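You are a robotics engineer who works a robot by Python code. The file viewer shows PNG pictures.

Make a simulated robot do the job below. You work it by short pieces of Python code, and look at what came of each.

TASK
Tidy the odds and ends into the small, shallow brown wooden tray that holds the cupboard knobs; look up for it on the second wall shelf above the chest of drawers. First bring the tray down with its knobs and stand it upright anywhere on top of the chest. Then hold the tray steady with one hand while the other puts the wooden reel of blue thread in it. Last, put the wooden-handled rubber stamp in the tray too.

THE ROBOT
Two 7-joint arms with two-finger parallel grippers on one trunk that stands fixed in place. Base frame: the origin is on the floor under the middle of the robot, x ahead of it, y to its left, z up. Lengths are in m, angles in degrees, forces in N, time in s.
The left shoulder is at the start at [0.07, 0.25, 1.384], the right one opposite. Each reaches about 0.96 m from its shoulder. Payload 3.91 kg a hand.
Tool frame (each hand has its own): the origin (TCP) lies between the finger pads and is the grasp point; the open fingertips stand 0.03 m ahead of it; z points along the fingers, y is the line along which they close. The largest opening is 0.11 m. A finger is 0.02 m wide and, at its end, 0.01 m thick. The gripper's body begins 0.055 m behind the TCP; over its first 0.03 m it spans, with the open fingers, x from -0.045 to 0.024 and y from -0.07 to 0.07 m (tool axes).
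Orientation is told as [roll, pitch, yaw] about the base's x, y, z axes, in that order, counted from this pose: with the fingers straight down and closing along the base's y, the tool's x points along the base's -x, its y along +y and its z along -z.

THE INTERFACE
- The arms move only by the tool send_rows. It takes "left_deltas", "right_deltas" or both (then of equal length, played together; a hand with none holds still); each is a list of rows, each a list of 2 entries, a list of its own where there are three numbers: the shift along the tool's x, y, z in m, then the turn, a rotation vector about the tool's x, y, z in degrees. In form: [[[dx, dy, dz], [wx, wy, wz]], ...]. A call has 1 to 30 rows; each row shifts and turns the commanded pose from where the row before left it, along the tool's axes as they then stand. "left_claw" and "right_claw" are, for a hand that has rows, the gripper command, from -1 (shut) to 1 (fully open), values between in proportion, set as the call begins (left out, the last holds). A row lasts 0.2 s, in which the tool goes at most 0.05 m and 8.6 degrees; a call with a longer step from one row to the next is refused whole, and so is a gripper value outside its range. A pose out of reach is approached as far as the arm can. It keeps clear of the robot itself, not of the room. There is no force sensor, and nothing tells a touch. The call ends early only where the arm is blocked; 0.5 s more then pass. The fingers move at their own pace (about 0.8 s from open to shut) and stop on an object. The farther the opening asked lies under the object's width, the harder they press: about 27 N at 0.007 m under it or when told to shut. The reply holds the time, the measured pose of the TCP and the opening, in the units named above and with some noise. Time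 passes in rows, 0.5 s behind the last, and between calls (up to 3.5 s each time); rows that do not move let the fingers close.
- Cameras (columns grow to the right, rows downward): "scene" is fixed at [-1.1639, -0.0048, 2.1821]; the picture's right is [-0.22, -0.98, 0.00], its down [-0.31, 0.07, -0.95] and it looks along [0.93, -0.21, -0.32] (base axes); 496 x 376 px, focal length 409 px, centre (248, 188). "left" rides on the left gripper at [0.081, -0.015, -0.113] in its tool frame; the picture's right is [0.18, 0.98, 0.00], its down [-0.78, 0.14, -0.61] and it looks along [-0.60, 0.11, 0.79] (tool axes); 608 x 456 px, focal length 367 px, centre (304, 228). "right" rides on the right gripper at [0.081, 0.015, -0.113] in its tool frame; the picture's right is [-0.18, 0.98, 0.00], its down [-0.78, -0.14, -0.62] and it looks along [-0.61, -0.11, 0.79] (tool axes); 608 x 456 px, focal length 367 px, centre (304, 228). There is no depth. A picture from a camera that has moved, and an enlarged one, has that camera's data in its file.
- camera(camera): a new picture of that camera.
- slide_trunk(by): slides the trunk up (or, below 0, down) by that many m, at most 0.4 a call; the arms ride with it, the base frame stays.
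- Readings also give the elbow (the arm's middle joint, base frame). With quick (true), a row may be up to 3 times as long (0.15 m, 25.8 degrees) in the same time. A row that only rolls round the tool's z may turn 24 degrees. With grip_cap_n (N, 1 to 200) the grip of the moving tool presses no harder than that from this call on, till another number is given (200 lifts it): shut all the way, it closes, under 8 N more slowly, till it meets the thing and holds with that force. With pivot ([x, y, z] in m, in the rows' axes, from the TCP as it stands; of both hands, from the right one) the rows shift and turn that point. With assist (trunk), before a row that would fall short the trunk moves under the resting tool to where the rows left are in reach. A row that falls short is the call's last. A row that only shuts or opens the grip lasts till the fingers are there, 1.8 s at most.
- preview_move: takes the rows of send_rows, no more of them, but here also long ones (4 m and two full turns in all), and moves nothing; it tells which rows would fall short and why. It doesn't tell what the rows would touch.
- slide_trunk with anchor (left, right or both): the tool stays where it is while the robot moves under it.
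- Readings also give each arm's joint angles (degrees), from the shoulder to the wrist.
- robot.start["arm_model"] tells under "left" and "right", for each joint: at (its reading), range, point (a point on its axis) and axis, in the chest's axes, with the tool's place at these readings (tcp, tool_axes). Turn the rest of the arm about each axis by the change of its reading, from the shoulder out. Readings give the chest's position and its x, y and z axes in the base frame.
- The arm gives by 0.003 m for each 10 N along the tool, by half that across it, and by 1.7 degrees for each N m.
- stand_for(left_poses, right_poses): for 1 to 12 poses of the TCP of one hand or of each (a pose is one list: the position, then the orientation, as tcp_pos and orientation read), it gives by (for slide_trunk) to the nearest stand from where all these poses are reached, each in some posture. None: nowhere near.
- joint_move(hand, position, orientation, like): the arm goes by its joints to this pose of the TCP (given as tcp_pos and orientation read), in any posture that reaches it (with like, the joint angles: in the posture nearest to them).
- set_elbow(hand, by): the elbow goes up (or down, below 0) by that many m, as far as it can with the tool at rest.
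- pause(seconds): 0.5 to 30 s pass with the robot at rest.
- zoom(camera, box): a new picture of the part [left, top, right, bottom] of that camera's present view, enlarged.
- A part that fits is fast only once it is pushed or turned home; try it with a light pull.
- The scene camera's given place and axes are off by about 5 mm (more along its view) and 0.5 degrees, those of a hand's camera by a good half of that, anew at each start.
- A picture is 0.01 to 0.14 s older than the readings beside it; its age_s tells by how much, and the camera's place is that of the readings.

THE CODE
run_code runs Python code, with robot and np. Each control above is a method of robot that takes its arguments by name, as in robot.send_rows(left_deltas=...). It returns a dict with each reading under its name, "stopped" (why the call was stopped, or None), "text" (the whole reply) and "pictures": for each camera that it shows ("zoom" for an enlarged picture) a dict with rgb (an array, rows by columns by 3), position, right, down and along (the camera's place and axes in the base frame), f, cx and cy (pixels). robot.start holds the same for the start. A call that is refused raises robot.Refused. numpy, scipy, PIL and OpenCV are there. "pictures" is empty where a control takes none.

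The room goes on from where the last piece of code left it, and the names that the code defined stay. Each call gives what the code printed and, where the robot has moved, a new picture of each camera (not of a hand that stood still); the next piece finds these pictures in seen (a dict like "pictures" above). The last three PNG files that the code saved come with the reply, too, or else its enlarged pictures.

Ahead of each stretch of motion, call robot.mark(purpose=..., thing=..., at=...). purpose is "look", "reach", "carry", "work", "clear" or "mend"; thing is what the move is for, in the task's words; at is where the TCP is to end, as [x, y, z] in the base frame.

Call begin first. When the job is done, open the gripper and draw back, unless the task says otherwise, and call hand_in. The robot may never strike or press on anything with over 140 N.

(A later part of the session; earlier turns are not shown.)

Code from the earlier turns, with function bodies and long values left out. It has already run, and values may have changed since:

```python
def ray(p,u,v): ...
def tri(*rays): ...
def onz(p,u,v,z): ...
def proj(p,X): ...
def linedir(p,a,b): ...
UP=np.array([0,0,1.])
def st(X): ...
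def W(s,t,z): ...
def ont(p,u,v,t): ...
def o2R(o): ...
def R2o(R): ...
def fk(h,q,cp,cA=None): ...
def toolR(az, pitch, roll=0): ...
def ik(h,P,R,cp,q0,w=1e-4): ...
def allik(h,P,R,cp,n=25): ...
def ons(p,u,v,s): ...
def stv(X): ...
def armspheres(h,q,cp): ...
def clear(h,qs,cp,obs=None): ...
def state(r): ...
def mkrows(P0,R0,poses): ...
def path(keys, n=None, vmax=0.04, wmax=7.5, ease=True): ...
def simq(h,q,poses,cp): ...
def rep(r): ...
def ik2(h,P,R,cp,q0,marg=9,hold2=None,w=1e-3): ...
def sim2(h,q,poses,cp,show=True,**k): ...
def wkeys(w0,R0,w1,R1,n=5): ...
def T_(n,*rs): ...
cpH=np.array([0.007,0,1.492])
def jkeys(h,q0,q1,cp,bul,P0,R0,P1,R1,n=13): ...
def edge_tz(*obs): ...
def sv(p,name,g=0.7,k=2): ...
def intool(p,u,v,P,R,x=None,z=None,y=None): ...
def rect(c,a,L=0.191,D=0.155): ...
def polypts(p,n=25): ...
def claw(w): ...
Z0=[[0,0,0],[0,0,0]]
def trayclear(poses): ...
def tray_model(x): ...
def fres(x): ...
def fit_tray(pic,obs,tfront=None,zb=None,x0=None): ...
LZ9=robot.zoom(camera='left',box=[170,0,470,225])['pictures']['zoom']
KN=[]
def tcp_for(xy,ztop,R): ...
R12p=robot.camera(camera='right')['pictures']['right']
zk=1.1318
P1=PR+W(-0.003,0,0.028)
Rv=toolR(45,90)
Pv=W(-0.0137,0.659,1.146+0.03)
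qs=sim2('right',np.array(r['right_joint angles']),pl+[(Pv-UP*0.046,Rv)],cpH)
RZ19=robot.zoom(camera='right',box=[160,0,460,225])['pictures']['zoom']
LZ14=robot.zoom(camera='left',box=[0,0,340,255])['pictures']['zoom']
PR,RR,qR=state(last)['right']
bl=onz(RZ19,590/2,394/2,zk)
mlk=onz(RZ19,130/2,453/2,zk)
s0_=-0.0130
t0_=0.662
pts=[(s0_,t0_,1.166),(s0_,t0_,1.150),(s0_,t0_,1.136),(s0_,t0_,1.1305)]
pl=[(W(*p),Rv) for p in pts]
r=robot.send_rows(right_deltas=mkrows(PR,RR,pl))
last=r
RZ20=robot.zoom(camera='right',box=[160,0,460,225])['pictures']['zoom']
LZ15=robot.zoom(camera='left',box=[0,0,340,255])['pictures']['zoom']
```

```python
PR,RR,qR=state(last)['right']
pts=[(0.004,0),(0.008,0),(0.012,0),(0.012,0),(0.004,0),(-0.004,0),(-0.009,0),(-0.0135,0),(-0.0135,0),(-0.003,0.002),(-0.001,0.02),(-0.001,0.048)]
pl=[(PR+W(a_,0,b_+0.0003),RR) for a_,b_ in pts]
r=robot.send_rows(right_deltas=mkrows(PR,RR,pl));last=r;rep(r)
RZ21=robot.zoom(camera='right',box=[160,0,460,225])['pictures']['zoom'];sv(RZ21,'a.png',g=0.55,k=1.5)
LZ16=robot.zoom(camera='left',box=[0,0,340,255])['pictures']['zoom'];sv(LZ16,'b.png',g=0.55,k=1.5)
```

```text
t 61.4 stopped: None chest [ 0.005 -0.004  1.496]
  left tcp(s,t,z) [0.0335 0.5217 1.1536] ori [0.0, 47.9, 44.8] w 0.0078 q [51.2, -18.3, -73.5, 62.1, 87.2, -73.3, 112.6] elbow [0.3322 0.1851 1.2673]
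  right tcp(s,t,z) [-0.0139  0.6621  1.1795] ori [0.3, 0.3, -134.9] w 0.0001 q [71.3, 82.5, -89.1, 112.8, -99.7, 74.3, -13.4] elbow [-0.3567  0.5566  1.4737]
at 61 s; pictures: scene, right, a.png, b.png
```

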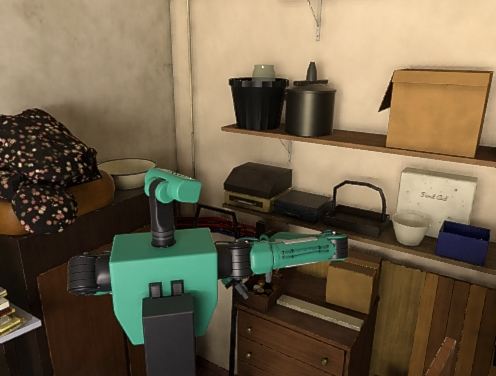

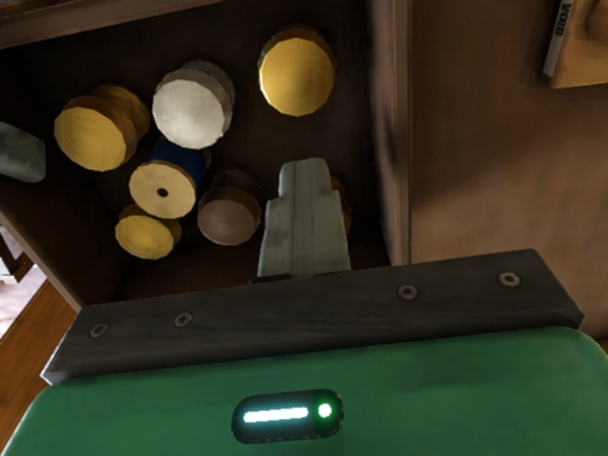

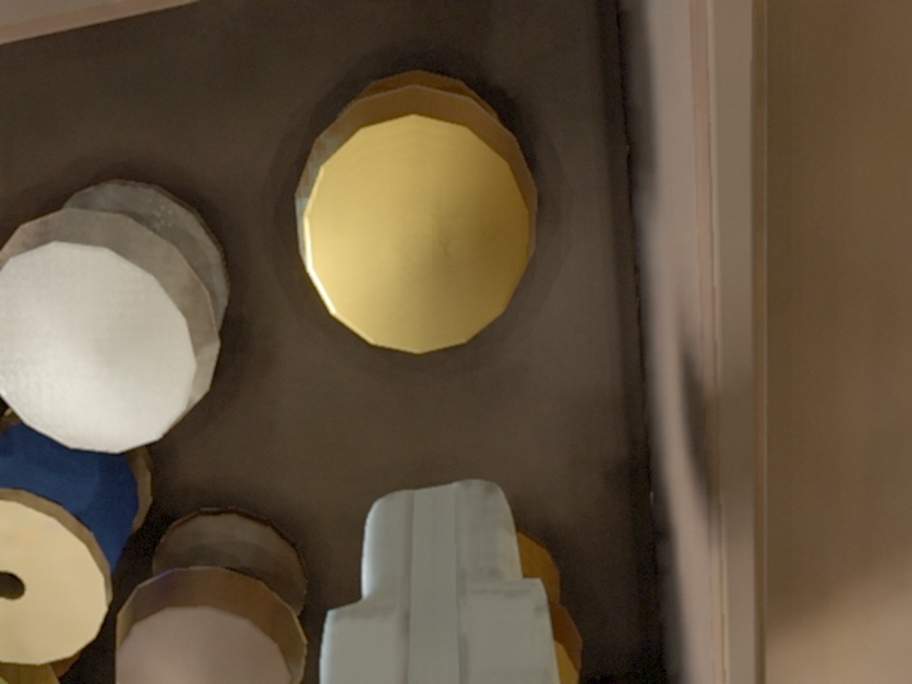

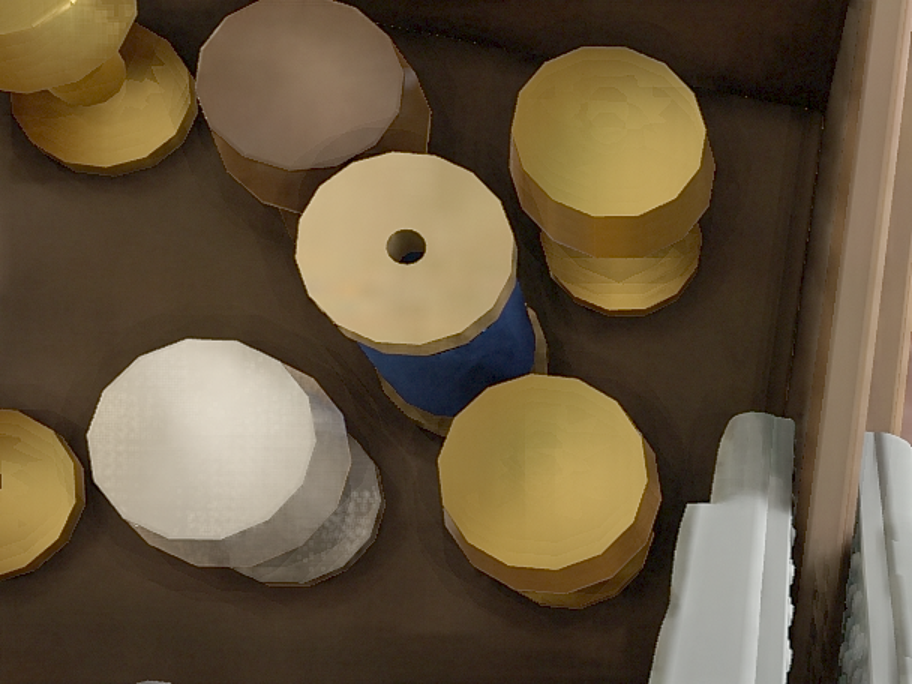

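```python
PR,RR,qR=state(last)['right']
bl=onz(RZ21,419/1.5,233/1.5,zk);print('BL',st(bl))
dBR=onz(LZ16,105/1.5,176/1.5,1.098)-onz(LZ15,90/1.5,230/1.5,1.098);print('BR shift',st(dBR),st(KN[5]+dBR))
print('VOID now',st(onz(seen['right'],563,20,1.097)),'corner',st(onz(seen['right'],553,88,1.104)))
Rs=toolR(-45,50);Xk=W(0.018,0.806,1.150);Ps=Xk-Rs[:,2]*0.013;Pspre=Ps-Rs[:,2]*0.06
keys=[(PR,RR),(PR+W(0,0.004,0.03),toolR(38,86)),(W(0.0,0.705,1.222),toolR(-5,68)),(Pspre,Rs)]
pl=path(keys,vmax=0.04,wmax=8)
qs=sim2('right',qR,pl+[(Ps,Rs)],cpH);print(clear('right',qs,cpH))
rows=mkrows(PR,RR,pl);print(robot.preview_move(right_deltas=rows)['text'])
```

```text
BL [0.0226 0.6674 1.1318]
BR shift [-0.0116 -0.0001  0.    ] [-0.0545  0.6633  1.1319]
VOID now [0.0163 0.7924 1.097 ] corner [-0.0129  0.7908  1.104 ]
[ 73.  84. -88. 113. -97.  75. -12.] el [-0.363  0.55   1.475] wr [-0.021  0.663  1.389] tcp [-0.014  0.664  1.199] 
[ 73.  86. -87. 114. -97.  73.  -6.] el [-0.372  0.543  1.479] wr [-0.031  0.664  1.401] tcp [-0.014  0.668  1.212] 
[ 73.  87. -87. 114. -98.  70.   1.] el [-0.378  0.539  1.481] wr [-0.037  0.661  1.403] tcp [-0.012  0.674  1.215] 
[  73.   88.  -87.  115. -100.   67.    8.] el [-0.382  0.536  1.483] wr [-0.042  0.659  1.404] tcp [-0.01   0.679  1.218] 
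[  73.   88.  -87.  116. -102.   65.   16.] el [-0.385  0.533  1.484] wr [-0.045  0.657  1.404] tcp [-0.008  0.686  1.22 ] 
[  73.   88.  -87.  116. -105.   62.   24.] el [-0.386  0.532  1.484] wr [-0.046  0.654  1.403] tcp [-0.005  0.693  1.221] 
[  72.   88.  -87.  116. -109.   60.   33.] el [-0.386  0.532  1.484] wr [-0.046  0.652  1.4  ] tcp [-0.002  0.7    1.222] 
[  72.   88.  -87.  117. -114.   59.   43.] el [-0.385  0.533  1.483] wr [-0.044  0.648  1.397] tcp [1.000e-03 7.080e-01 1.222e+00] 
[  72.   87.  -88.  117. -120.   60.   53.] el [-0.38   0.537  1.481] wr [-0.036  0.642  1.392] tcp [0.004 0.716 1.221] 
[  71.   86.  -88.  117. -127.   62.   64.] el [-0.373  0.543  1.477] wr [-0.027  0.638  1.385] tcp [0.007 0.724 1.219] 
[  70.   84.  -88.  117. -132.   64.   73.] el [-0.363  0.55   1.472] wr [-0.016  0.635  1.377] tcp [0.01  0.734 1.216] 
[  70.   82.  -88.  116. -138.   68.   83.] el [-0.352  0.558  1.466] wr [-0.003  0.634  1.367] tcp [0.013 0.744 1.213] 
[  69.   79.  -88.  115. -142.   71.   91.] el [-0.338  0.566  1.459] wr [0.011 0.636 1.356] tcp [0.016 0.754 1.208] 
[  68.   78.  -88.  114. -144.   73.   94.] el [-0.331  0.57   1.456] wr [0.018 0.637 1.352] tcp [0.018 0.759 1.206] 
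[  66.   75.  -90.  104. -146.   66.   94.] el [-0.313  0.578  1.441] wr [0.018 0.676 1.306] tcp [0.018 0.798 1.16 ] 
{'chest': (0.041, 14, 'tip'), 'shelf1': (0.028, 9, 'cam'), 'cbox': (0.124, 14, 'fore'), 'tray': (0.008, 0, 'tip')}
every row is in reach
at 61 s; pictures: scene
```

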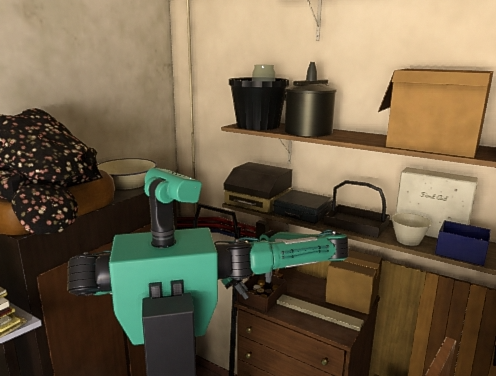

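```python
robot.mark(purpose='reach',thing='wooden-handled rubber stamp',at=Ps.round(3).tolist())
r=robot.send_rows(right_deltas=rows,right_claw=claw(0.056),grip_cap_n=200);last=r;rep(r)
RZ22=robot.zoom(camera='right',box=[190,20,430,200])['pictures']['zoom'];sv(RZ22,'a.png',g=0.6,k=2)
```

```text
t 64.4 stopped: None chest [ 0.004 -0.003  1.497]
  left tcp(s,t,z) [0.0335 0.5217 1.1536] ori [0.0, 47.9, 44.8] w 0.0078 q [51.1, -18.3, -73.5, 62.1, 87.2, -73.2, 112.6] elbow [0.3321 0.1824 1.265 ]
  right tcp(s,t,z) [0.0202 0.7618 1.2048] ori [-0.2, 40.0, 134.7] w 0.056 q [69.6, 77.5, -89.5, 113.6, -144.1, 73.2, 95.3] elbow [-0.3299  0.5676  1.459 ]
at 64 s; pictures: scene, right, a.png
```

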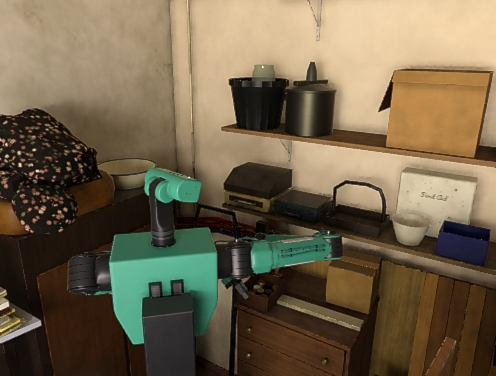

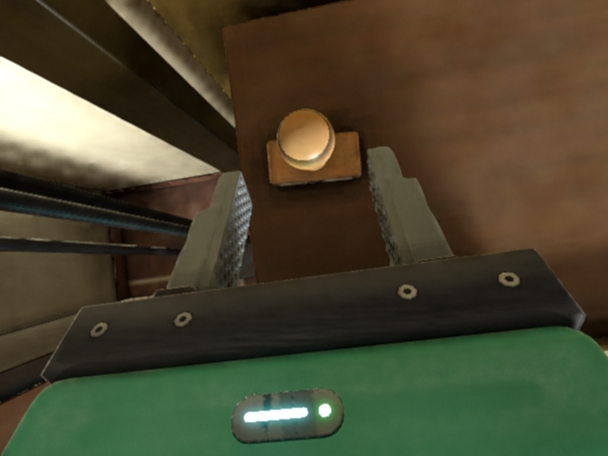

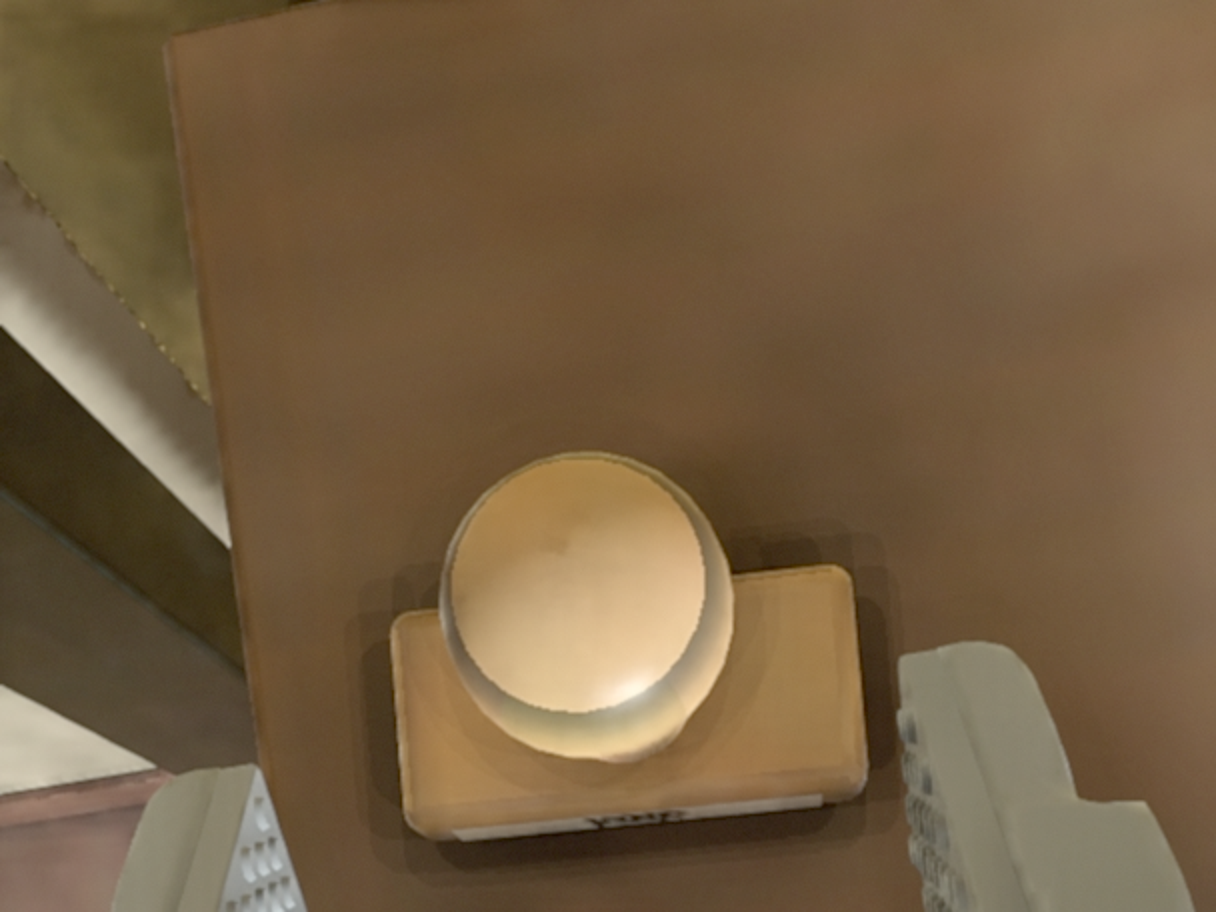

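```python
PR,RR,qR=state(last)['right']
Xk=T_('knob',ray(RZ22,587/2,607/2),ray(LZ9,223/2,96/2))
cs=np.array([onz(RZ22,u/2,v/2,1.101) for u,v in [(390,614),(852,562),(868,780),(404,826)]]);print(stv(cs).round(4),'centre',st(cs.mean(0)))
ax=(cs[0]+cs[3]-cs[1]-cs[2])/2;print('len',np.linalg.norm(ax),'width',np.linalg.norm(cs[0]+cs[1]-cs[2]-cs[3])/2,'axis az',np.degrees(np.arctan2(ax[1],ax[0])))
print('knob dia',np.linalg.norm(onz(RZ22,440/2,612/2,Xk[2])-onz(RZ22,735/2,600/2,Xk[2])),'knob by base',st(onz(RZ22,587/2,607/2,1.150)))
Xk=onz(RZ22,587/2,607/2,1.150)-RR[:,1]*0.0015+RR[:,0]*0.001
Ps=Xk-Rs[:,2]*0.013
pl=path([(PR,RR),(Ps,Rs)],n=4)
r=robot.send_rows(right_deltas=mkrows(PR,RR,pl));last=r;rep(r);print(st(Ps))
Zq=robot.zoom(camera='scene',box=[240,245,320,305])['pictures']['zoom'];sv(Zq,'b.png',g=0.6,k=1.5)
```

```text
knob [0.0198 0.8059 1.15  ] [0.0002 0.0002]
[[ 0.0495  0.8233  1.101 ]
 [-0.0117  0.8195  1.101 ]
 [-0.0096  0.791   1.101 ]
 [ 0.0516  0.7949  1.101 ]] centre [0.02   0.8072 1.101 ]
len 0.06126837825840649 width 0.028518638401272018 axis az 41.42777303745961
knob dia 0.031225338764314815 knob by base [0.0196 0.8058 1.15  ]
t 65.6 stopped: None chest [ 0.004 -0.004  1.488]
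  left tcp(s,t,z) [0.0336 0.5216 1.1536] ori [0.0, 47.9, 44.8] w 0.0078 q [51.6, -18.2, -73.3, 62.8, 87.3, -73.6, 113.3] elbow [0.3331 0.1849 1.2629]
  right tcp(s,t,z) [0.0204 0.7974 1.1601] ori [0.4, 40.0, 135.2] w 0.056 q [72.2, 74.5, -96.6, 105.1, -145.1, 66.4, 95.5] elbow [-0.3081  0.5806  1.4487]
[0.0211 0.7982 1.1606]
at 66 s; pictures: scene, right, b.png
```

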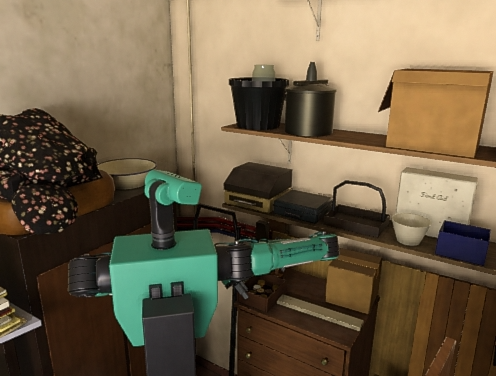

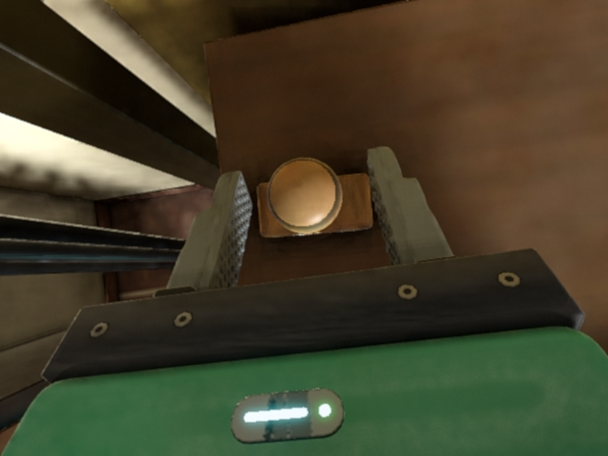

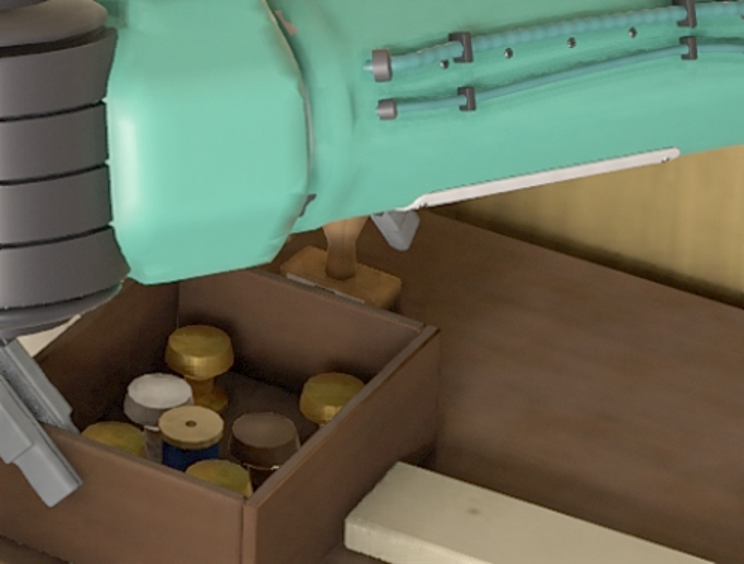

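```python
r=robot.send_rows(right_deltas=[Z0],right_claw=-1);last=r;rep(r)
PR,RR,qR=state(last)['right']
RZ23=robot.zoom(camera='right',box=[210,110,410,260])['pictures']['zoom'];sv(RZ23,'a.png',g=0.6,k=1.5)
Rput=toolR(48.6,50)
st_loc=RR.T@(np.r_[(cs.mean(0)-RR[:,1]*0.0015)[:2],1.087]-PR);print(st_loc.round(4))
def tcp_st(s_,t_,zb_,R): return W(s_,t_,zb_)-R@st_loc
Phv=tcp_st(-0.015,0.6625,1.150,Rput)
keys=[(PR,RR),(PR+W(0,-0.014,0.022),RR),(W(0.019,0.755,1.225),toolR(-42,50)),(W(0.010,0.725,1.246),toolR(-22,50)),(W(-0.012,0.680,1.247),toolR(22,50)),(Phv+UP*0.018,toolR(46,50)),(Phv,Rput)]
pl=path(keys,vmax=0.034,wmax=8)
qs=sim2('right',qR,pl,cpH);print(clear('right',qs,cpH))
base=np.array([RR.T@(np.r_[c_[:2],1.087]-PR) for c_ in cs])
for P_,R_ in pl: X=stv(P_+base@R_.T);print('stamp t',X[:,1].min().round(3),X[:,1].max().round(3),'s',X[:,0].min().round(3),X[:,0].max().round(3),'z',X[:,2].min().round(3))
rows=mkrows(PR,RR,pl);print(robot.preview_move(right_deltas=rows)['text'])
```

```text
t 66.4 stopped: None chest [ 0.004 -0.004  1.488]
  left tcp(s,t,z) [0.0336 0.5216 1.1536] ori [0.0, 47.9, 44.8] w 0.0078 q [51.6, -18.2, -73.3, 62.8, 87.3, -73.5, 113.4] elbow [0.3331 0.1849 1.2629]
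  right tcp(s,t,z) [0.0188 0.7975 1.159 ] ori [0.3, 39.8, 135.3] w 0.0298 q [72.1, 74.5, -96.5, 105.0, -144.9, 66.3, 95.3] elbow [-0.3105  0.579   1.4479]
[-0.0386 -0.0029  0.0615]
[  73.   75.  -96.  107. -144.   67.   95.] el [-0.315  0.579  1.455] wr [0.019 0.666 1.321] tcp [0.019 0.788 1.175] 
[  75.   78.  -95.  112. -143.   70.   93.] el [-0.328  0.573  1.463] wr [0.017 0.648 1.349] tcp [0.019 0.77  1.203] 
[  76.   80.  -94.  116. -142.   71.   90.] el [-0.343  0.564  1.471] wr [0.008 0.63  1.373] tcp [0.018 0.752 1.228] 
[  77.   84.  -94.  120. -141.   66.   83.] el [-0.364  0.55   1.477] wr [-0.012  0.62   1.385] tcp [0.015 0.739 1.239] 
[  77.   88.  -94.  122. -139.   60.   75.] el [-0.382  0.536  1.483] wr [-0.032  0.614  1.391] tcp [0.011 0.728 1.246] 
[  77.   91.  -94.  123. -137.   54.   67.] el [-0.398  0.522  1.488] wr [-0.051  0.611  1.392] tcp [0.007 0.718 1.246] 
[  76.   93.  -94.  124. -134.   48.   57.] el [-0.411  0.509  1.492] wr [-0.069  0.611  1.392] tcp [0.004 0.709 1.246] 
[  76.   96.  -94.  124. -128.   42.   46.] el [-0.422  0.497  1.496] wr [-0.086  0.613  1.392] tcp [-0.     0.7    1.247] 
[  75.   98.  -94.  123. -119.   37.   32.] el [-0.43   0.488  1.5  ] wr [-0.101  0.617  1.392] tcp [-0.004  0.692  1.247] 
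[  74.   99.  -93.  122. -108.   34.   15.] el [-0.437  0.48   1.503] wr [-0.114  0.624  1.392] tcp [-0.008  0.685  1.247] 
[ 74. 100. -93. 120. -95.  33.  -3.] el [-0.441  0.474  1.505] wr [-0.126  0.634  1.392] tcp [-0.013  0.679  1.247] 
[ 76. 101. -95. 119. -83.  34. -21.] el [-0.444  0.47   1.505] wr [-0.137  0.644  1.392] tcp [-0.018  0.673  1.246] 
[ 77. 101. -96. 117. -72.  37. -37.] el [-0.445  0.47   1.503] wr [-0.144  0.655  1.389] tcp [-0.023  0.668  1.244] 
[ 78. 100. -98. 114. -65.  41. -50.] el [-0.44   0.476  1.499] wr [-0.147  0.67   1.383] tcp [-0.025  0.666  1.237] 
[ 78.  99. -99. 112. -63.  40. -54.] el [-0.436  0.482  1.498] wr [-0.147  0.674  1.368] tcp [-0.025  0.666  1.222] 
{'chest': (0.055, 0, 'tip'), 'shelf1': (0.024, 2, 'cam'), 'cbox': (0.101, 14, 'fore'), 'tray': (0.03, 0, 'body')}
stamp t 0.781 0.813 s -0.012 0.052 z 1.103
stamp t 0.764 0.795 s -0.011 0.052 z 1.131
stamp t 0.747 0.777 s -0.01 0.051 z 1.156
stamp t 0.73 0.767 s -0.014 0.051 z 1.167
stamp t 0.714 0.759 s -0.017 0.049 z 1.173
stamp t 0.701 0.752 s -0.02 0.047 z 1.174
stamp t 0.687 0.745 s -0.023 0.044 z 1.174
stamp t 0.675 0.737 s -0.025 0.04 z 1.175
stamp t 0.665 0.73 s -0.026 0.036 z 1.175
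stamp t 0.655 0.722 s -0.028 0.03 z 1.175
stamp t 0.648 0.716 s -0.029 0.023 z 1.175
stamp t 0.641 0.708 s -0.031 0.015 z 1.174
stamp t 0.635 0.7 s -0.032 0.006 z 1.172
stamp t 0.633 0.696 s -0.03 0.0 z 1.165
stamp t 0.633 0.695 s -0.029 -0.001 z 1.15
every row is in reach
at 66 s; pictures: scene, right, a.png
```

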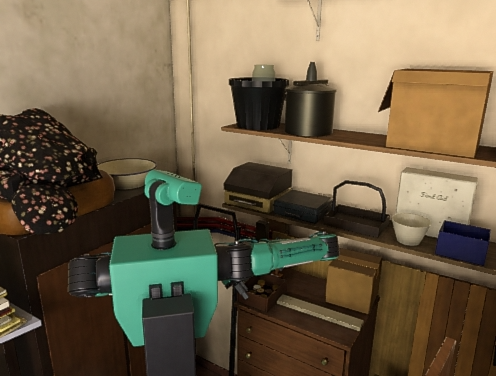

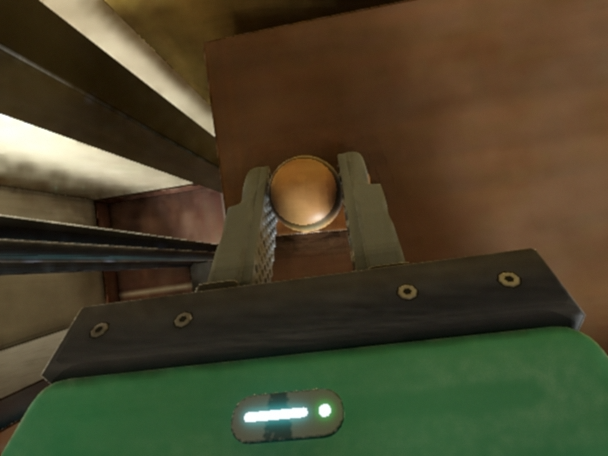

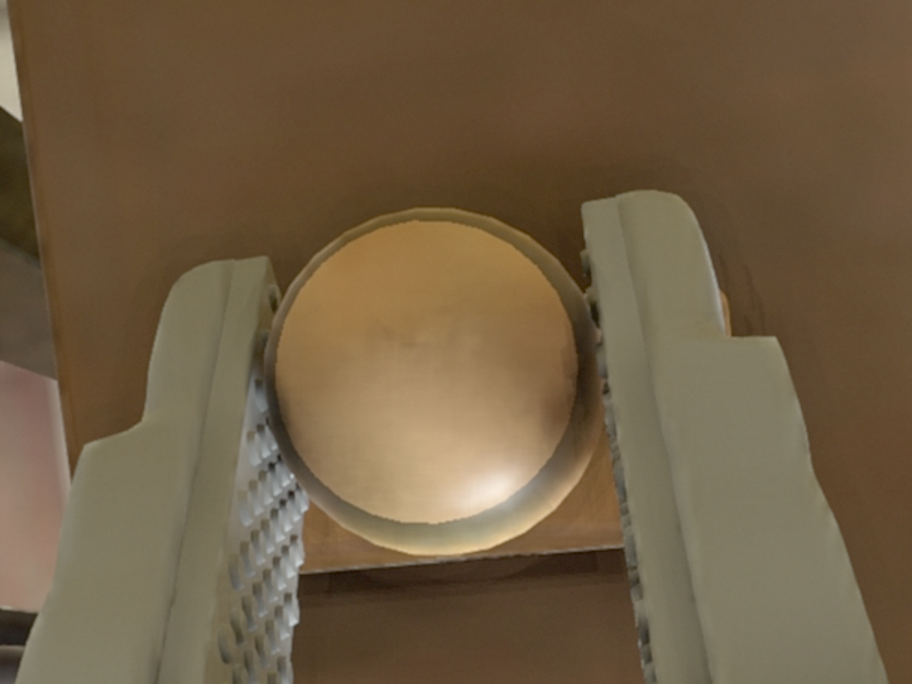

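```python
st_loc[1]=-0.001
Phv=tcp_st(-0.015,0.6615,1.163,Rput)
keys=[(PR,RR),(PR+W(0,-0.014,0.022),RR),(W(0.019,0.755,1.225),toolR(-42,50)),(W(0.010,0.725,1.246),toolR(-22,50)),(W(-0.012,0.680,1.247),toolR(22,50)),(Phv,Rput)]
pl=path(keys,vmax=0.034,wmax=8)
robot.mark(purpose='carry',thing='wooden-handled rubber stamp',at=tcp_st(-0.015,0.6615,1.097,Rput).round(3).tolist())
r=robot.send_rows(right_deltas=mkrows(PR,RR,pl));last=r;rep(r);print(st(Phv))
RZ24=robot.zoom(camera='right',box=[160,60,460,285])['pictures']['zoom'];sv(RZ24,'a.png',g=0.55,k=2)
Zr=robot.zoom(camera='scene',box=[230,255,310,315])['pictures']['zoom'];sv(Zr,'b.png',g=0.6,k=1.5)
L9=robot.camera(camera='left')['pictures']['left'];sv(L9,'c.png',g=0.6,k=1)
```

```text
t 70.0 stopped: None chest [ 0.004 -0.005  1.489]
  left tcp(s,t,z) [0.0336 0.5218 1.1536] ori [0.0, 47.9, 44.8] w 0.0078 q [51.6, -18.3, -73.1, 62.7, 87.3, -73.7, 113.2] elbow [0.3338 0.1806 1.2606]
  right tcp(s,t,z) [-0.0236  0.6621  1.2338] ori [0.2, 40.3, -131.5] w 0.0298 q [74.8, 99.8, -93.9, 114.5, -63.6, 40.8, -51.9] elbow [-0.4419  0.4782  1.5011]
[-0.0249  0.6631  1.235 ]
at 70 s; pictures: scene, right, a.png, b.png, c.png
```

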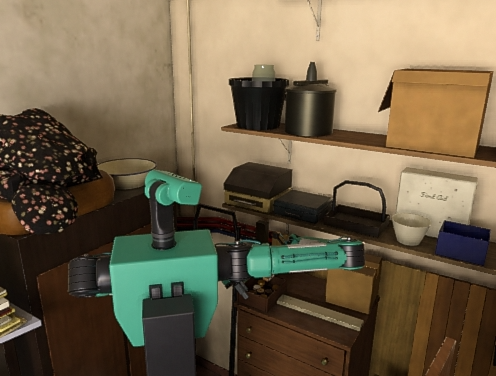

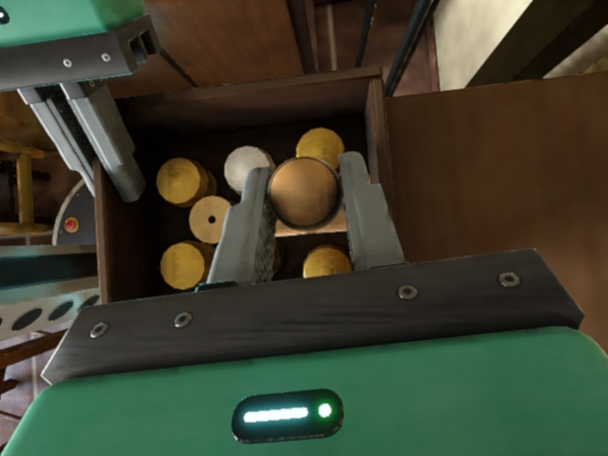

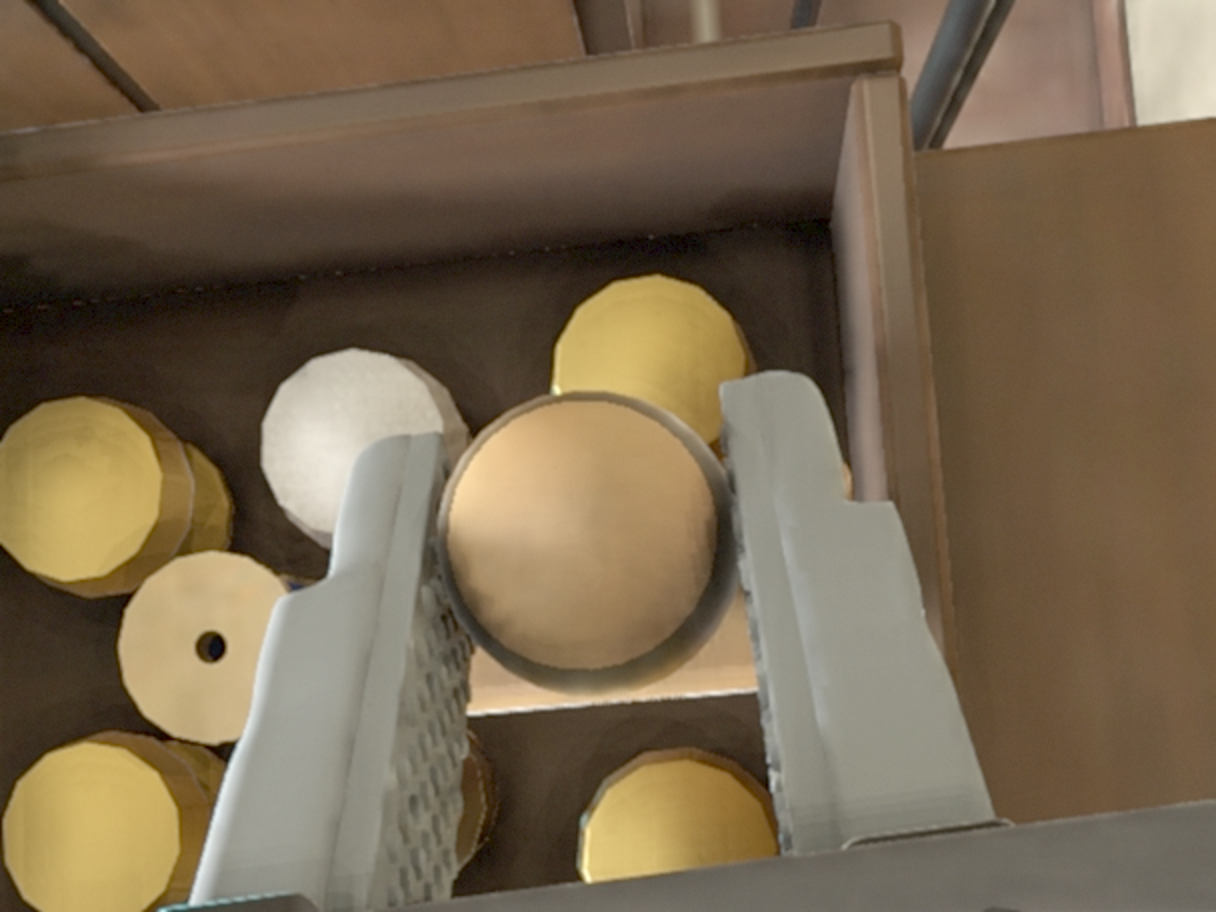

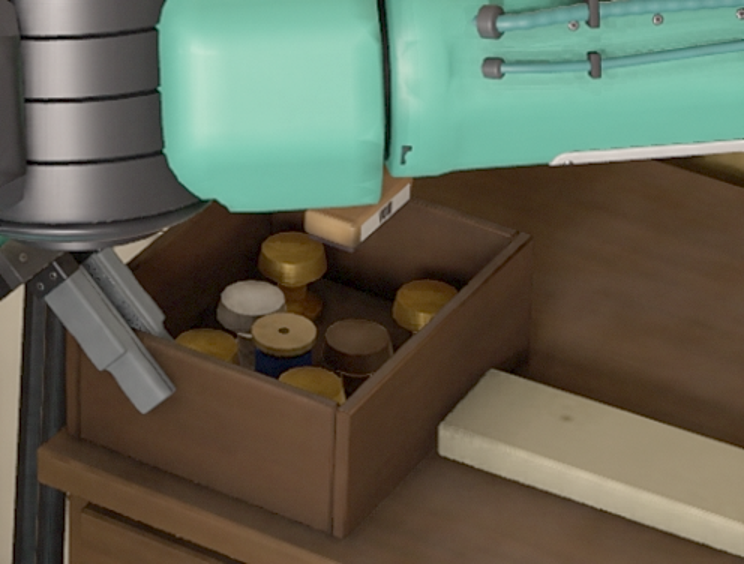

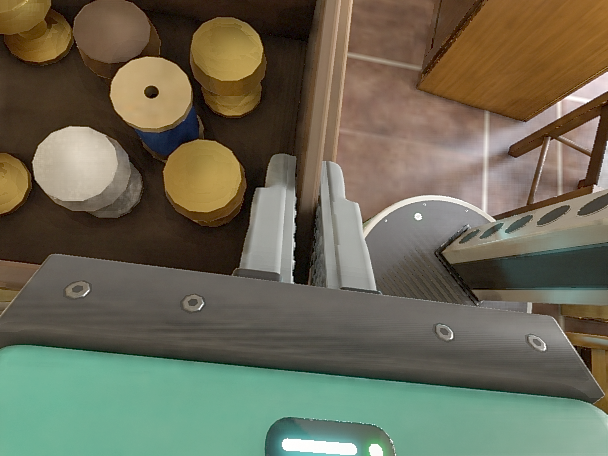

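```python
PR,RR,qR=state(last)['right']
zb_=(PR+RR@st_loc)[2];print('stamp bottom centre (kin)',st(PR+RR@st_loc))
print('near side',st(onz(RZ24,468/2,716/2,zb_+0.005)),st(onz(RZ24,757/2,694/2,zb_+0.005)),'far end corner',st(onz(RZ24,851/2,480/2,zb_+0.014)),'knob',st(onz(RZ24,590/2,543/2,zb_+0.063)))
print('BL far edge',st(onz(RZ24,652/2,275/2,zk)),'BR widest near',st(onz(RZ24,685/2,748/2,zk-0.011)),'BR top edge',st(onz(RZ24,680/2,758/2,zk)),'ML',st(onz(RZ24,350/2,442/2,zk)),'MR edge',st(onz(RZ24,497/2,800/2,zk-0.011)))
print('back wall inner',st(onz(RZ24,885/2,450/2,1.156)),'outer',st(onz(RZ24,942/2,450/2,1.156)))
```

```text
stamp bottom centre (kin) [-0.0134  0.6607  1.1619]
near side [-0.0294  0.6392  1.1669] [-0.0295  0.6796  1.1669] far end corner [-0.0027  0.694   1.1759] knob [-0.0144  0.664   1.2249]
BL far edge [0.041  0.6683 1.1318] BR widest near [-0.0366  0.667   1.1208] BR top edge [-0.0381  0.6666  1.1318] ML [0.0186 0.6159 1.1318] MR edge [-0.0431  0.6343  1.1208]
back wall inner [0.0043 0.7008 1.156 ] outer [0.0035 0.7088 1.156 ]
at 70 s; pictures: none, as the robot has not moved
```

```python
d=W(0.0005,0,0);H=1.1685-PR[2]
pl=[(PR+d+UP*H*f_,RR) for f_ in(0.18,0.48,0.76,0.94,1.0)]
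r=robot.send_rows(right_deltas=mkrows(PR,RR,pl));last=r;rep(r);print(st(pl[-1][0]))
LZ17=robot.zoom(camera='left',box=[0,0,340,255])['pictures']['zoom'];sv(LZ17,'b.png',g=0.55,k=1.5)
RZ25=robot.zoom(camera='right',box=[160,60,460,285])['pictures']['zoom'];sv(RZ25,'a.png',g=0.55,k=1.5)
Zs=robot.zoom(camera='scene',box=[230,255,310,315])['pictures']['zoom'];sv(Zs,'c.png',g=0.6,k=1.5)
```

```text
t 71.5 stopped: None chest [ 0.004 -0.005  1.489]
  left tcp(s,t,z) [0.0336 0.5218 1.1536] ori [0.0, 47.9, 44.8] w 0.0078 q [51.6, -18.2, -73.1, 62.7, 87.3, -73.7, 113.2] elbow [0.3338 0.1806 1.2606]
  right tcp(s,t,z) [-0.0247  0.661   1.1711] ori [0.3, 39.8, -131.4] w 0.0298 q [70.1, 96.1, -99.1, 111.3, -61.7, 32.4, -58.1] elbow [-0.4277  0.4946  1.4941]
[-0.0231  0.6621  1.1685]
at 71 s; pictures: scene, right, b.png, a.png, c.png
```

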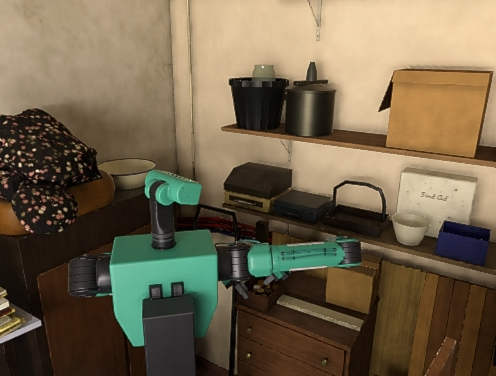

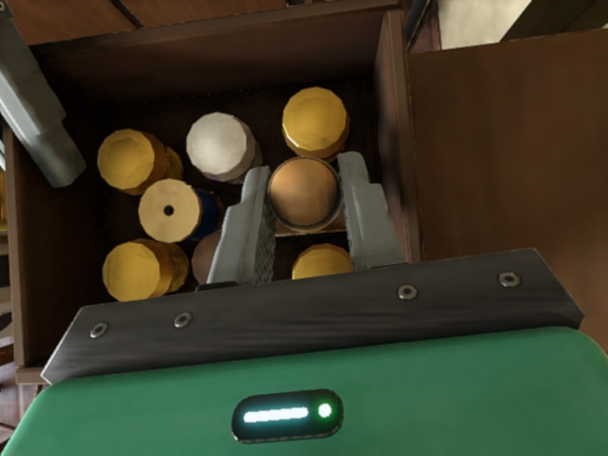

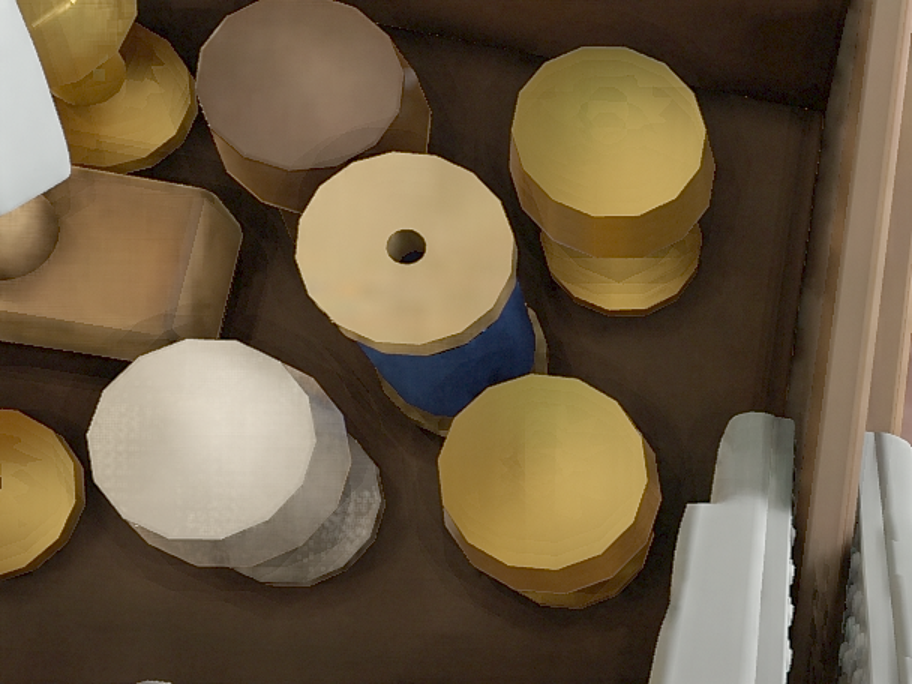

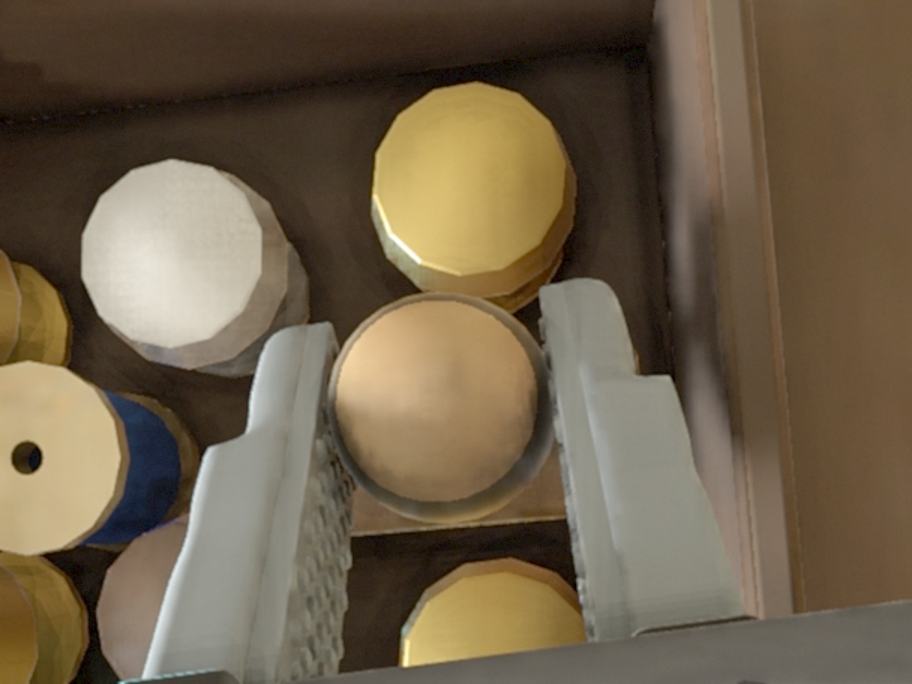

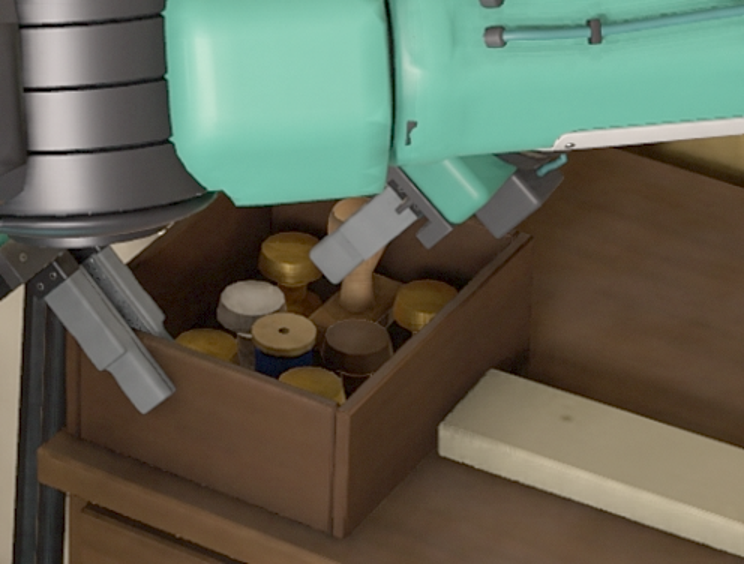

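```python
PR,RR,qR=state(last)['right'];PL,RL,qL=state(last)['left']
plR=path([(PR,RR),(PR-RR[:,2]*0.065+UP*0.005,RR)],n=3);plL=path([(PL,RL),(PL-RL[:,2]*0.06+UP*0.006,RL)],n=3)
PRe=W(-0.11,0.58,1.29);PLe=W(0.125,0.45,1.245)
plR2=path([plR[-1],(PRe,RR)],n=4);plL2=path([plL[-1],(PLe,toolR(-122,38))],n=4)
print(clear('right',sim2('right',qR,plR+plR2,cpH),cpH));print(clear('left',sim2('left',qL,plL+plL2,cpH),cpH))
robot.mark(purpose='clear',thing='rubber stamp and tray',at=PRe.round(3).tolist())
r=robot.send_rows(right_deltas=mkrows(PR,RR,[(PR+UP*0.002,RR)]),left_deltas=[Z0],right_claw=claw(0.042),left_claw=claw(0.018));last=r;rep(r)
if r['right_width']>0.038 and r['left_width']>0.015:
    r=robot.send_rows(right_deltas=mkrows(PR,RR,plR),left_deltas=mkrows(PL,RL,plL));last=r;rep(r)
```

```text
[ 71.  98. -99. 111. -60.  35. -60.] el [-0.432  0.486  1.501] wr [-0.158  0.668  1.332] tcp [-0.036  0.662  1.186] 
[ 72. 102. -97. 112. -58.  39. -61.] el [-0.448  0.465  1.51 ] wr [-0.178  0.669  1.36 ] tcp [-0.057  0.663  1.214] 
[ 73. 104. -96. 112. -58.  41. -62.] el [-0.455  0.455  1.513] wr [-0.188  0.67   1.372] tcp [-0.066  0.663  1.226] 
[ 73. 107. -95. 115. -58.  42. -61.] el [-0.465  0.439  1.519] wr [-0.196  0.655  1.384] tcp [-0.074  0.648  1.238] 
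[ 73. 112. -93. 121. -59.  43. -60.] el [-0.482  0.408  1.53 ] wr [-0.21   0.627  1.405] tcp [-0.089  0.62   1.259] 
[ 73. 117. -91. 125. -58.  45. -59.] el [-0.496  0.373  1.54 ] wr [-0.225  0.599  1.426] tcp [-0.103  0.592  1.28 ] 
[ 73. 120. -91. 127. -58.  46. -59.] el [-0.501  0.357  1.544] wr [-0.231  0.587  1.436] tcp [-0.11  0.58  1.29] 
{'chest': (0.067, 0, 'tip'), 'shelf1': (0.067, 2, 'fore'), 'cbox': (0.079, 1, 'fore'), 'tray': (0.0, 0, 'tip')}
[ 58. -16. -80.  63.  98. -69. 113.] el [0.363 0.196 1.296] wr [0.187 0.522 1.294] tcp [0.046 0.522 1.166] 
[ 61. -14. -79.  65. 100. -70. 114.] el [0.383 0.195 1.309] wr [0.209 0.522 1.317] tcp [0.068 0.522 1.189] 
[ 62. -13. -79.  66. 100. -71. 114.] el [0.39  0.194 1.314] wr [0.219 0.522 1.327] tcp [0.078 0.522 1.2  ] 
[ 61. -10. -78.  72. 100. -69. 118.] el [0.41  0.181 1.309] wr [0.229 0.503 1.334] tcp [0.087 0.509 1.208] 
[ 61.  -4. -78.  81.  98. -66. 125.] el [0.442 0.155 1.303] wr [0.247 0.468 1.345] tcp [0.102 0.485 1.223] 
[ 60.   1. -77.  90.  96. -63. 132.] el [0.469 0.129 1.299] wr [0.264 0.432 1.357] tcp [0.118 0.461 1.238] 
[ 60.   4. -76.  93.  95. -62. 135.] el [0.48  0.118 1.298] wr [0.271 0.416 1.362] tcp [0.125 0.45  1.245] 
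{'cupboard': (-0.04, 6, 'upper'), 'board': (0.102, 6, 'upper'), 'board2': (0.086, 6, 'upper'), 'chest': (0.05, 0, 'tip'), 'tray': (-0.012, 0, 'tip')}
t 72.9 stopped: None chest [ 0.004 -0.005  1.489]
  left tcp(s,t,z) [0.0322 0.519  1.1529] ori [0.1, 47.9, 44.9] w 0.018 q [51.5, -18.1, -73.1, 63.1, 87.3, -73.7, 113.5] elbow [0.3347 0.1833 1.2608]
  right tcp(s,t,z) [-0.024   0.6609  1.1716] ori [0.2, 39.8, -131.5] w 0.0416 q [70.2, 96.1, -99.0, 111.3, -61.6, 32.6, -58.1] elbow [-0.4277  0.4946  1.4941]
t 74.0 stopped: None chest [ 0.006 -0.005  1.488]
  left tcp(s,t,z) [0.0763 0.5206 1.2006] ori [0.1, 47.9, 44.9] w 0.018 q [55.2, -14.4, -69.3, 67.7, 89.7, -78.2, 115.8] elbow [0.3695 0.1821 1.2799]
  right tcp(s,t,z) [-0.0673  0.6641  1.2278] ori [0.2, 39.8, -131.5] w 0.0416 q [74.7, 104.3, -95.8, 113.3, -58.7, 42.3, -60.2] elbow [-0.4595  0.4487  1.5052]
at 74 s; pictures: scene, right, left
```

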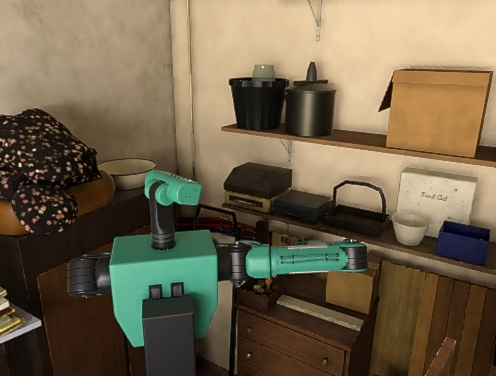

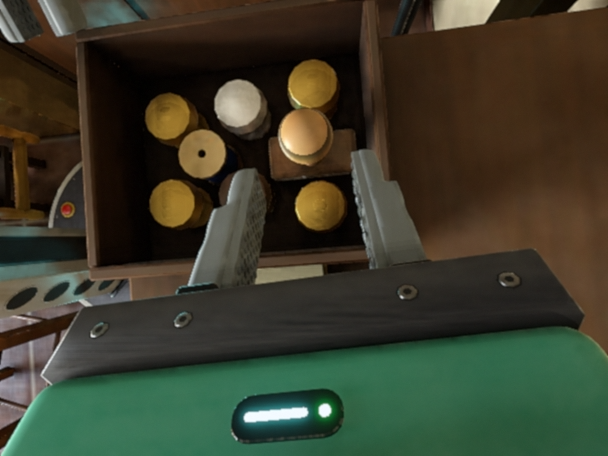

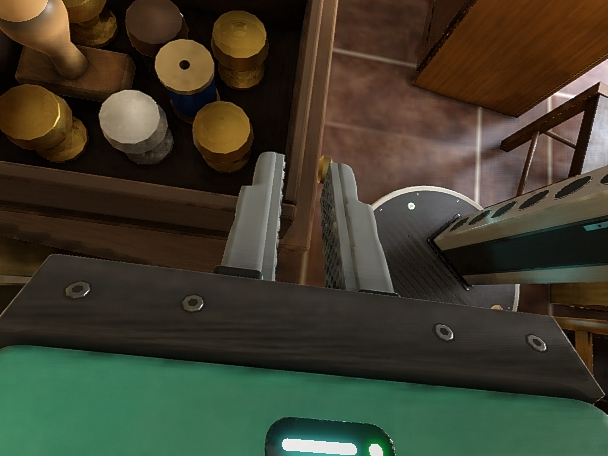

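```python
PR,RR,qR=state(last)['right'];PL,RL,qL=state(last)['left']
wL=PL-RL[:,2]*0.19
for dw,az,p in [((0,-0.01,0.03),-135,15),((0.0,0,0.05),-130,20),((0.02,0,0.04),-125,18),((0.0,-0.01,0.04),-145,18)]:
    R1=toolR(az,p);pl=path(wkeys(wL,RL,wL+W(*dw),R1,3),n=5)
    qs=sim2('left',qL,pl,cpH,show=False);print(dw,az,p,'tcp',st(pl[-1][0]),'elbow',[st(fk('left',q_,cpH)[2][3])[0] for q_ in qs],qs[-1].round(0),clear('left',qs,cpH))
```

```text
(0, -0.01, 0.03) -135 15 tcp [0.0337 0.5112 1.3088] elbow [np.float64(0.3726), np.float64(0.3737), np.float64(0.3733), np.float64(0.3726), np.float64(0.3734)] [ 56. -14. -68.  71. 114. -68. 112.] {'cupboard': (0.066, 1, 'upper'), 'board': (0.126, 4, 'upper'), 'board2': (0.086, 4, 'upper'), 'chest': (0.099, 0, 'tip'), 'tray': (0.032, 0, 'tip')}
(0.0, 0, 0.05) -130 20 tcp [0.0394 0.5368 1.313 ] elbow [np.float64(0.3738), np.float64(0.3775), np.float64(0.3803), np.float64(0.3827), np.float64(0.3853)] [ 61. -14. -71.  69. 114. -63. 115.] {'cupboard': (0.055, 4, 'upper'), 'board': (0.125, 4, 'upper'), 'board2': (0.086, 4, 'upper'), 'chest': (0.099, 0, 'tip'), 'tray': (0.032, 0, 'tip')}
(0.02, 0, 0.04) -125 18 tcp [0.0593 0.5526 1.3093] elbow [np.float64(0.3734), np.float64(0.3757), np.float64(0.3762), np.float64(0.3766), np.float64(0.3776)] [ 57. -14. -66.  69. 108. -63. 117.] {'cupboard': (0.062, 4, 'upper'), 'board': (0.126, 4, 'upper'), 'board2': (0.086, 4, 'upper'), 'chest': (0.099, 0, 'tip'), 'tray': (0.032, 0, 'tip')}
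(0.0, -0.01, 0.04) -145 18 tcp [0.0393 0.4798 1.3093] elbow [np.float64(0.3731), np.float64(0.3748), np.float64(0.3753), np.float64(0.3754), np.float64(0.3762)] [ 57. -14. -68.  71. 116. -78. 110.] {'cupboard': (0.064, 4, 'upper'), 'board': (0.126, 4, 'upper'), 'board2': (0.086, 4, 'upper'), 'chest': (0.098, 0, 'tip'), 'tray': (0.031, 0, 'tip')}
at 74 s; pictures: none, as the robot has not moved
```

```python
plL=path(wkeys(wL,RL,wL+W(0,-0.01,0.04),toolR(-145,18),3),n=5)
plR=path([(PR,RR),(W(-0.12,0.60,1.30),RR)],n=5)
print(clear('right',sim2('right',qR,plR,cpH,show=False),cpH))
rowsR=mkrows(PR,RR,plR);rowsL=mkrows(PL,RL,plL)
pv=robot.preview_move(right_deltas=rowsR,left_deltas=rowsL)['text'];print(pv)
if pv.startswith('every'):
    robot.mark(purpose='clear',thing='rubber stamp and tray',at=plR[-1][0].round(3).tolist())
    r=robot.send_rows(right_deltas=rowsR,left_deltas=rowsL,right_claw=1,left_claw=1);last=r;rep(r)
Zt=robot.zoom(camera='scene',box=[230,245,390,366])['pictures']['zoom'];sv(Zt,'a.png',g=0.65,k=2)
Zu=robot.zoom(camera='scene',box=[230,258,300,311])['pictures']['zoom'];sv(Zu,'b.png',g=0.6,k=1.5)
Zv=robot.zoom(camera='scene',box=[200,30,496,260])['pictures']['zoom'];sv(Zv,'c.png',g=1,k=1)
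```

```text
{'chest': (0.119, 0, 'tip'), 'shelf1': (0.073, 0, 'fore'), 'cbox': (0.082, 1, 'body'), 'tray': (0.052, 0, 'tip')}
every row is in reach
t 76.1 stopped: None chest [ 0.004 -0.004  1.493]
  left tcp(s,t,z) [0.0393 0.48   1.3086] ori [-0.6, 72.0, 34.3] w 0.1097 q [50.5, -16.5, -59.5, 72.1, 106.1, -84.4, 112.2] elbow [0.3461 0.1759 1.2594]
  right tcp(s,t,z) [-0.1188  0.6008  1.2979] ori [0.0, 39.9, -131.6] w 0.1093 q [79.2, 119.2, -92.0, 124.2, -58.1, 51.6, -58.7] elbow [-0.5077  0.3555  1.5243]
at 76 s; pictures: scene, right, left, a.png, b.png, c.png
```

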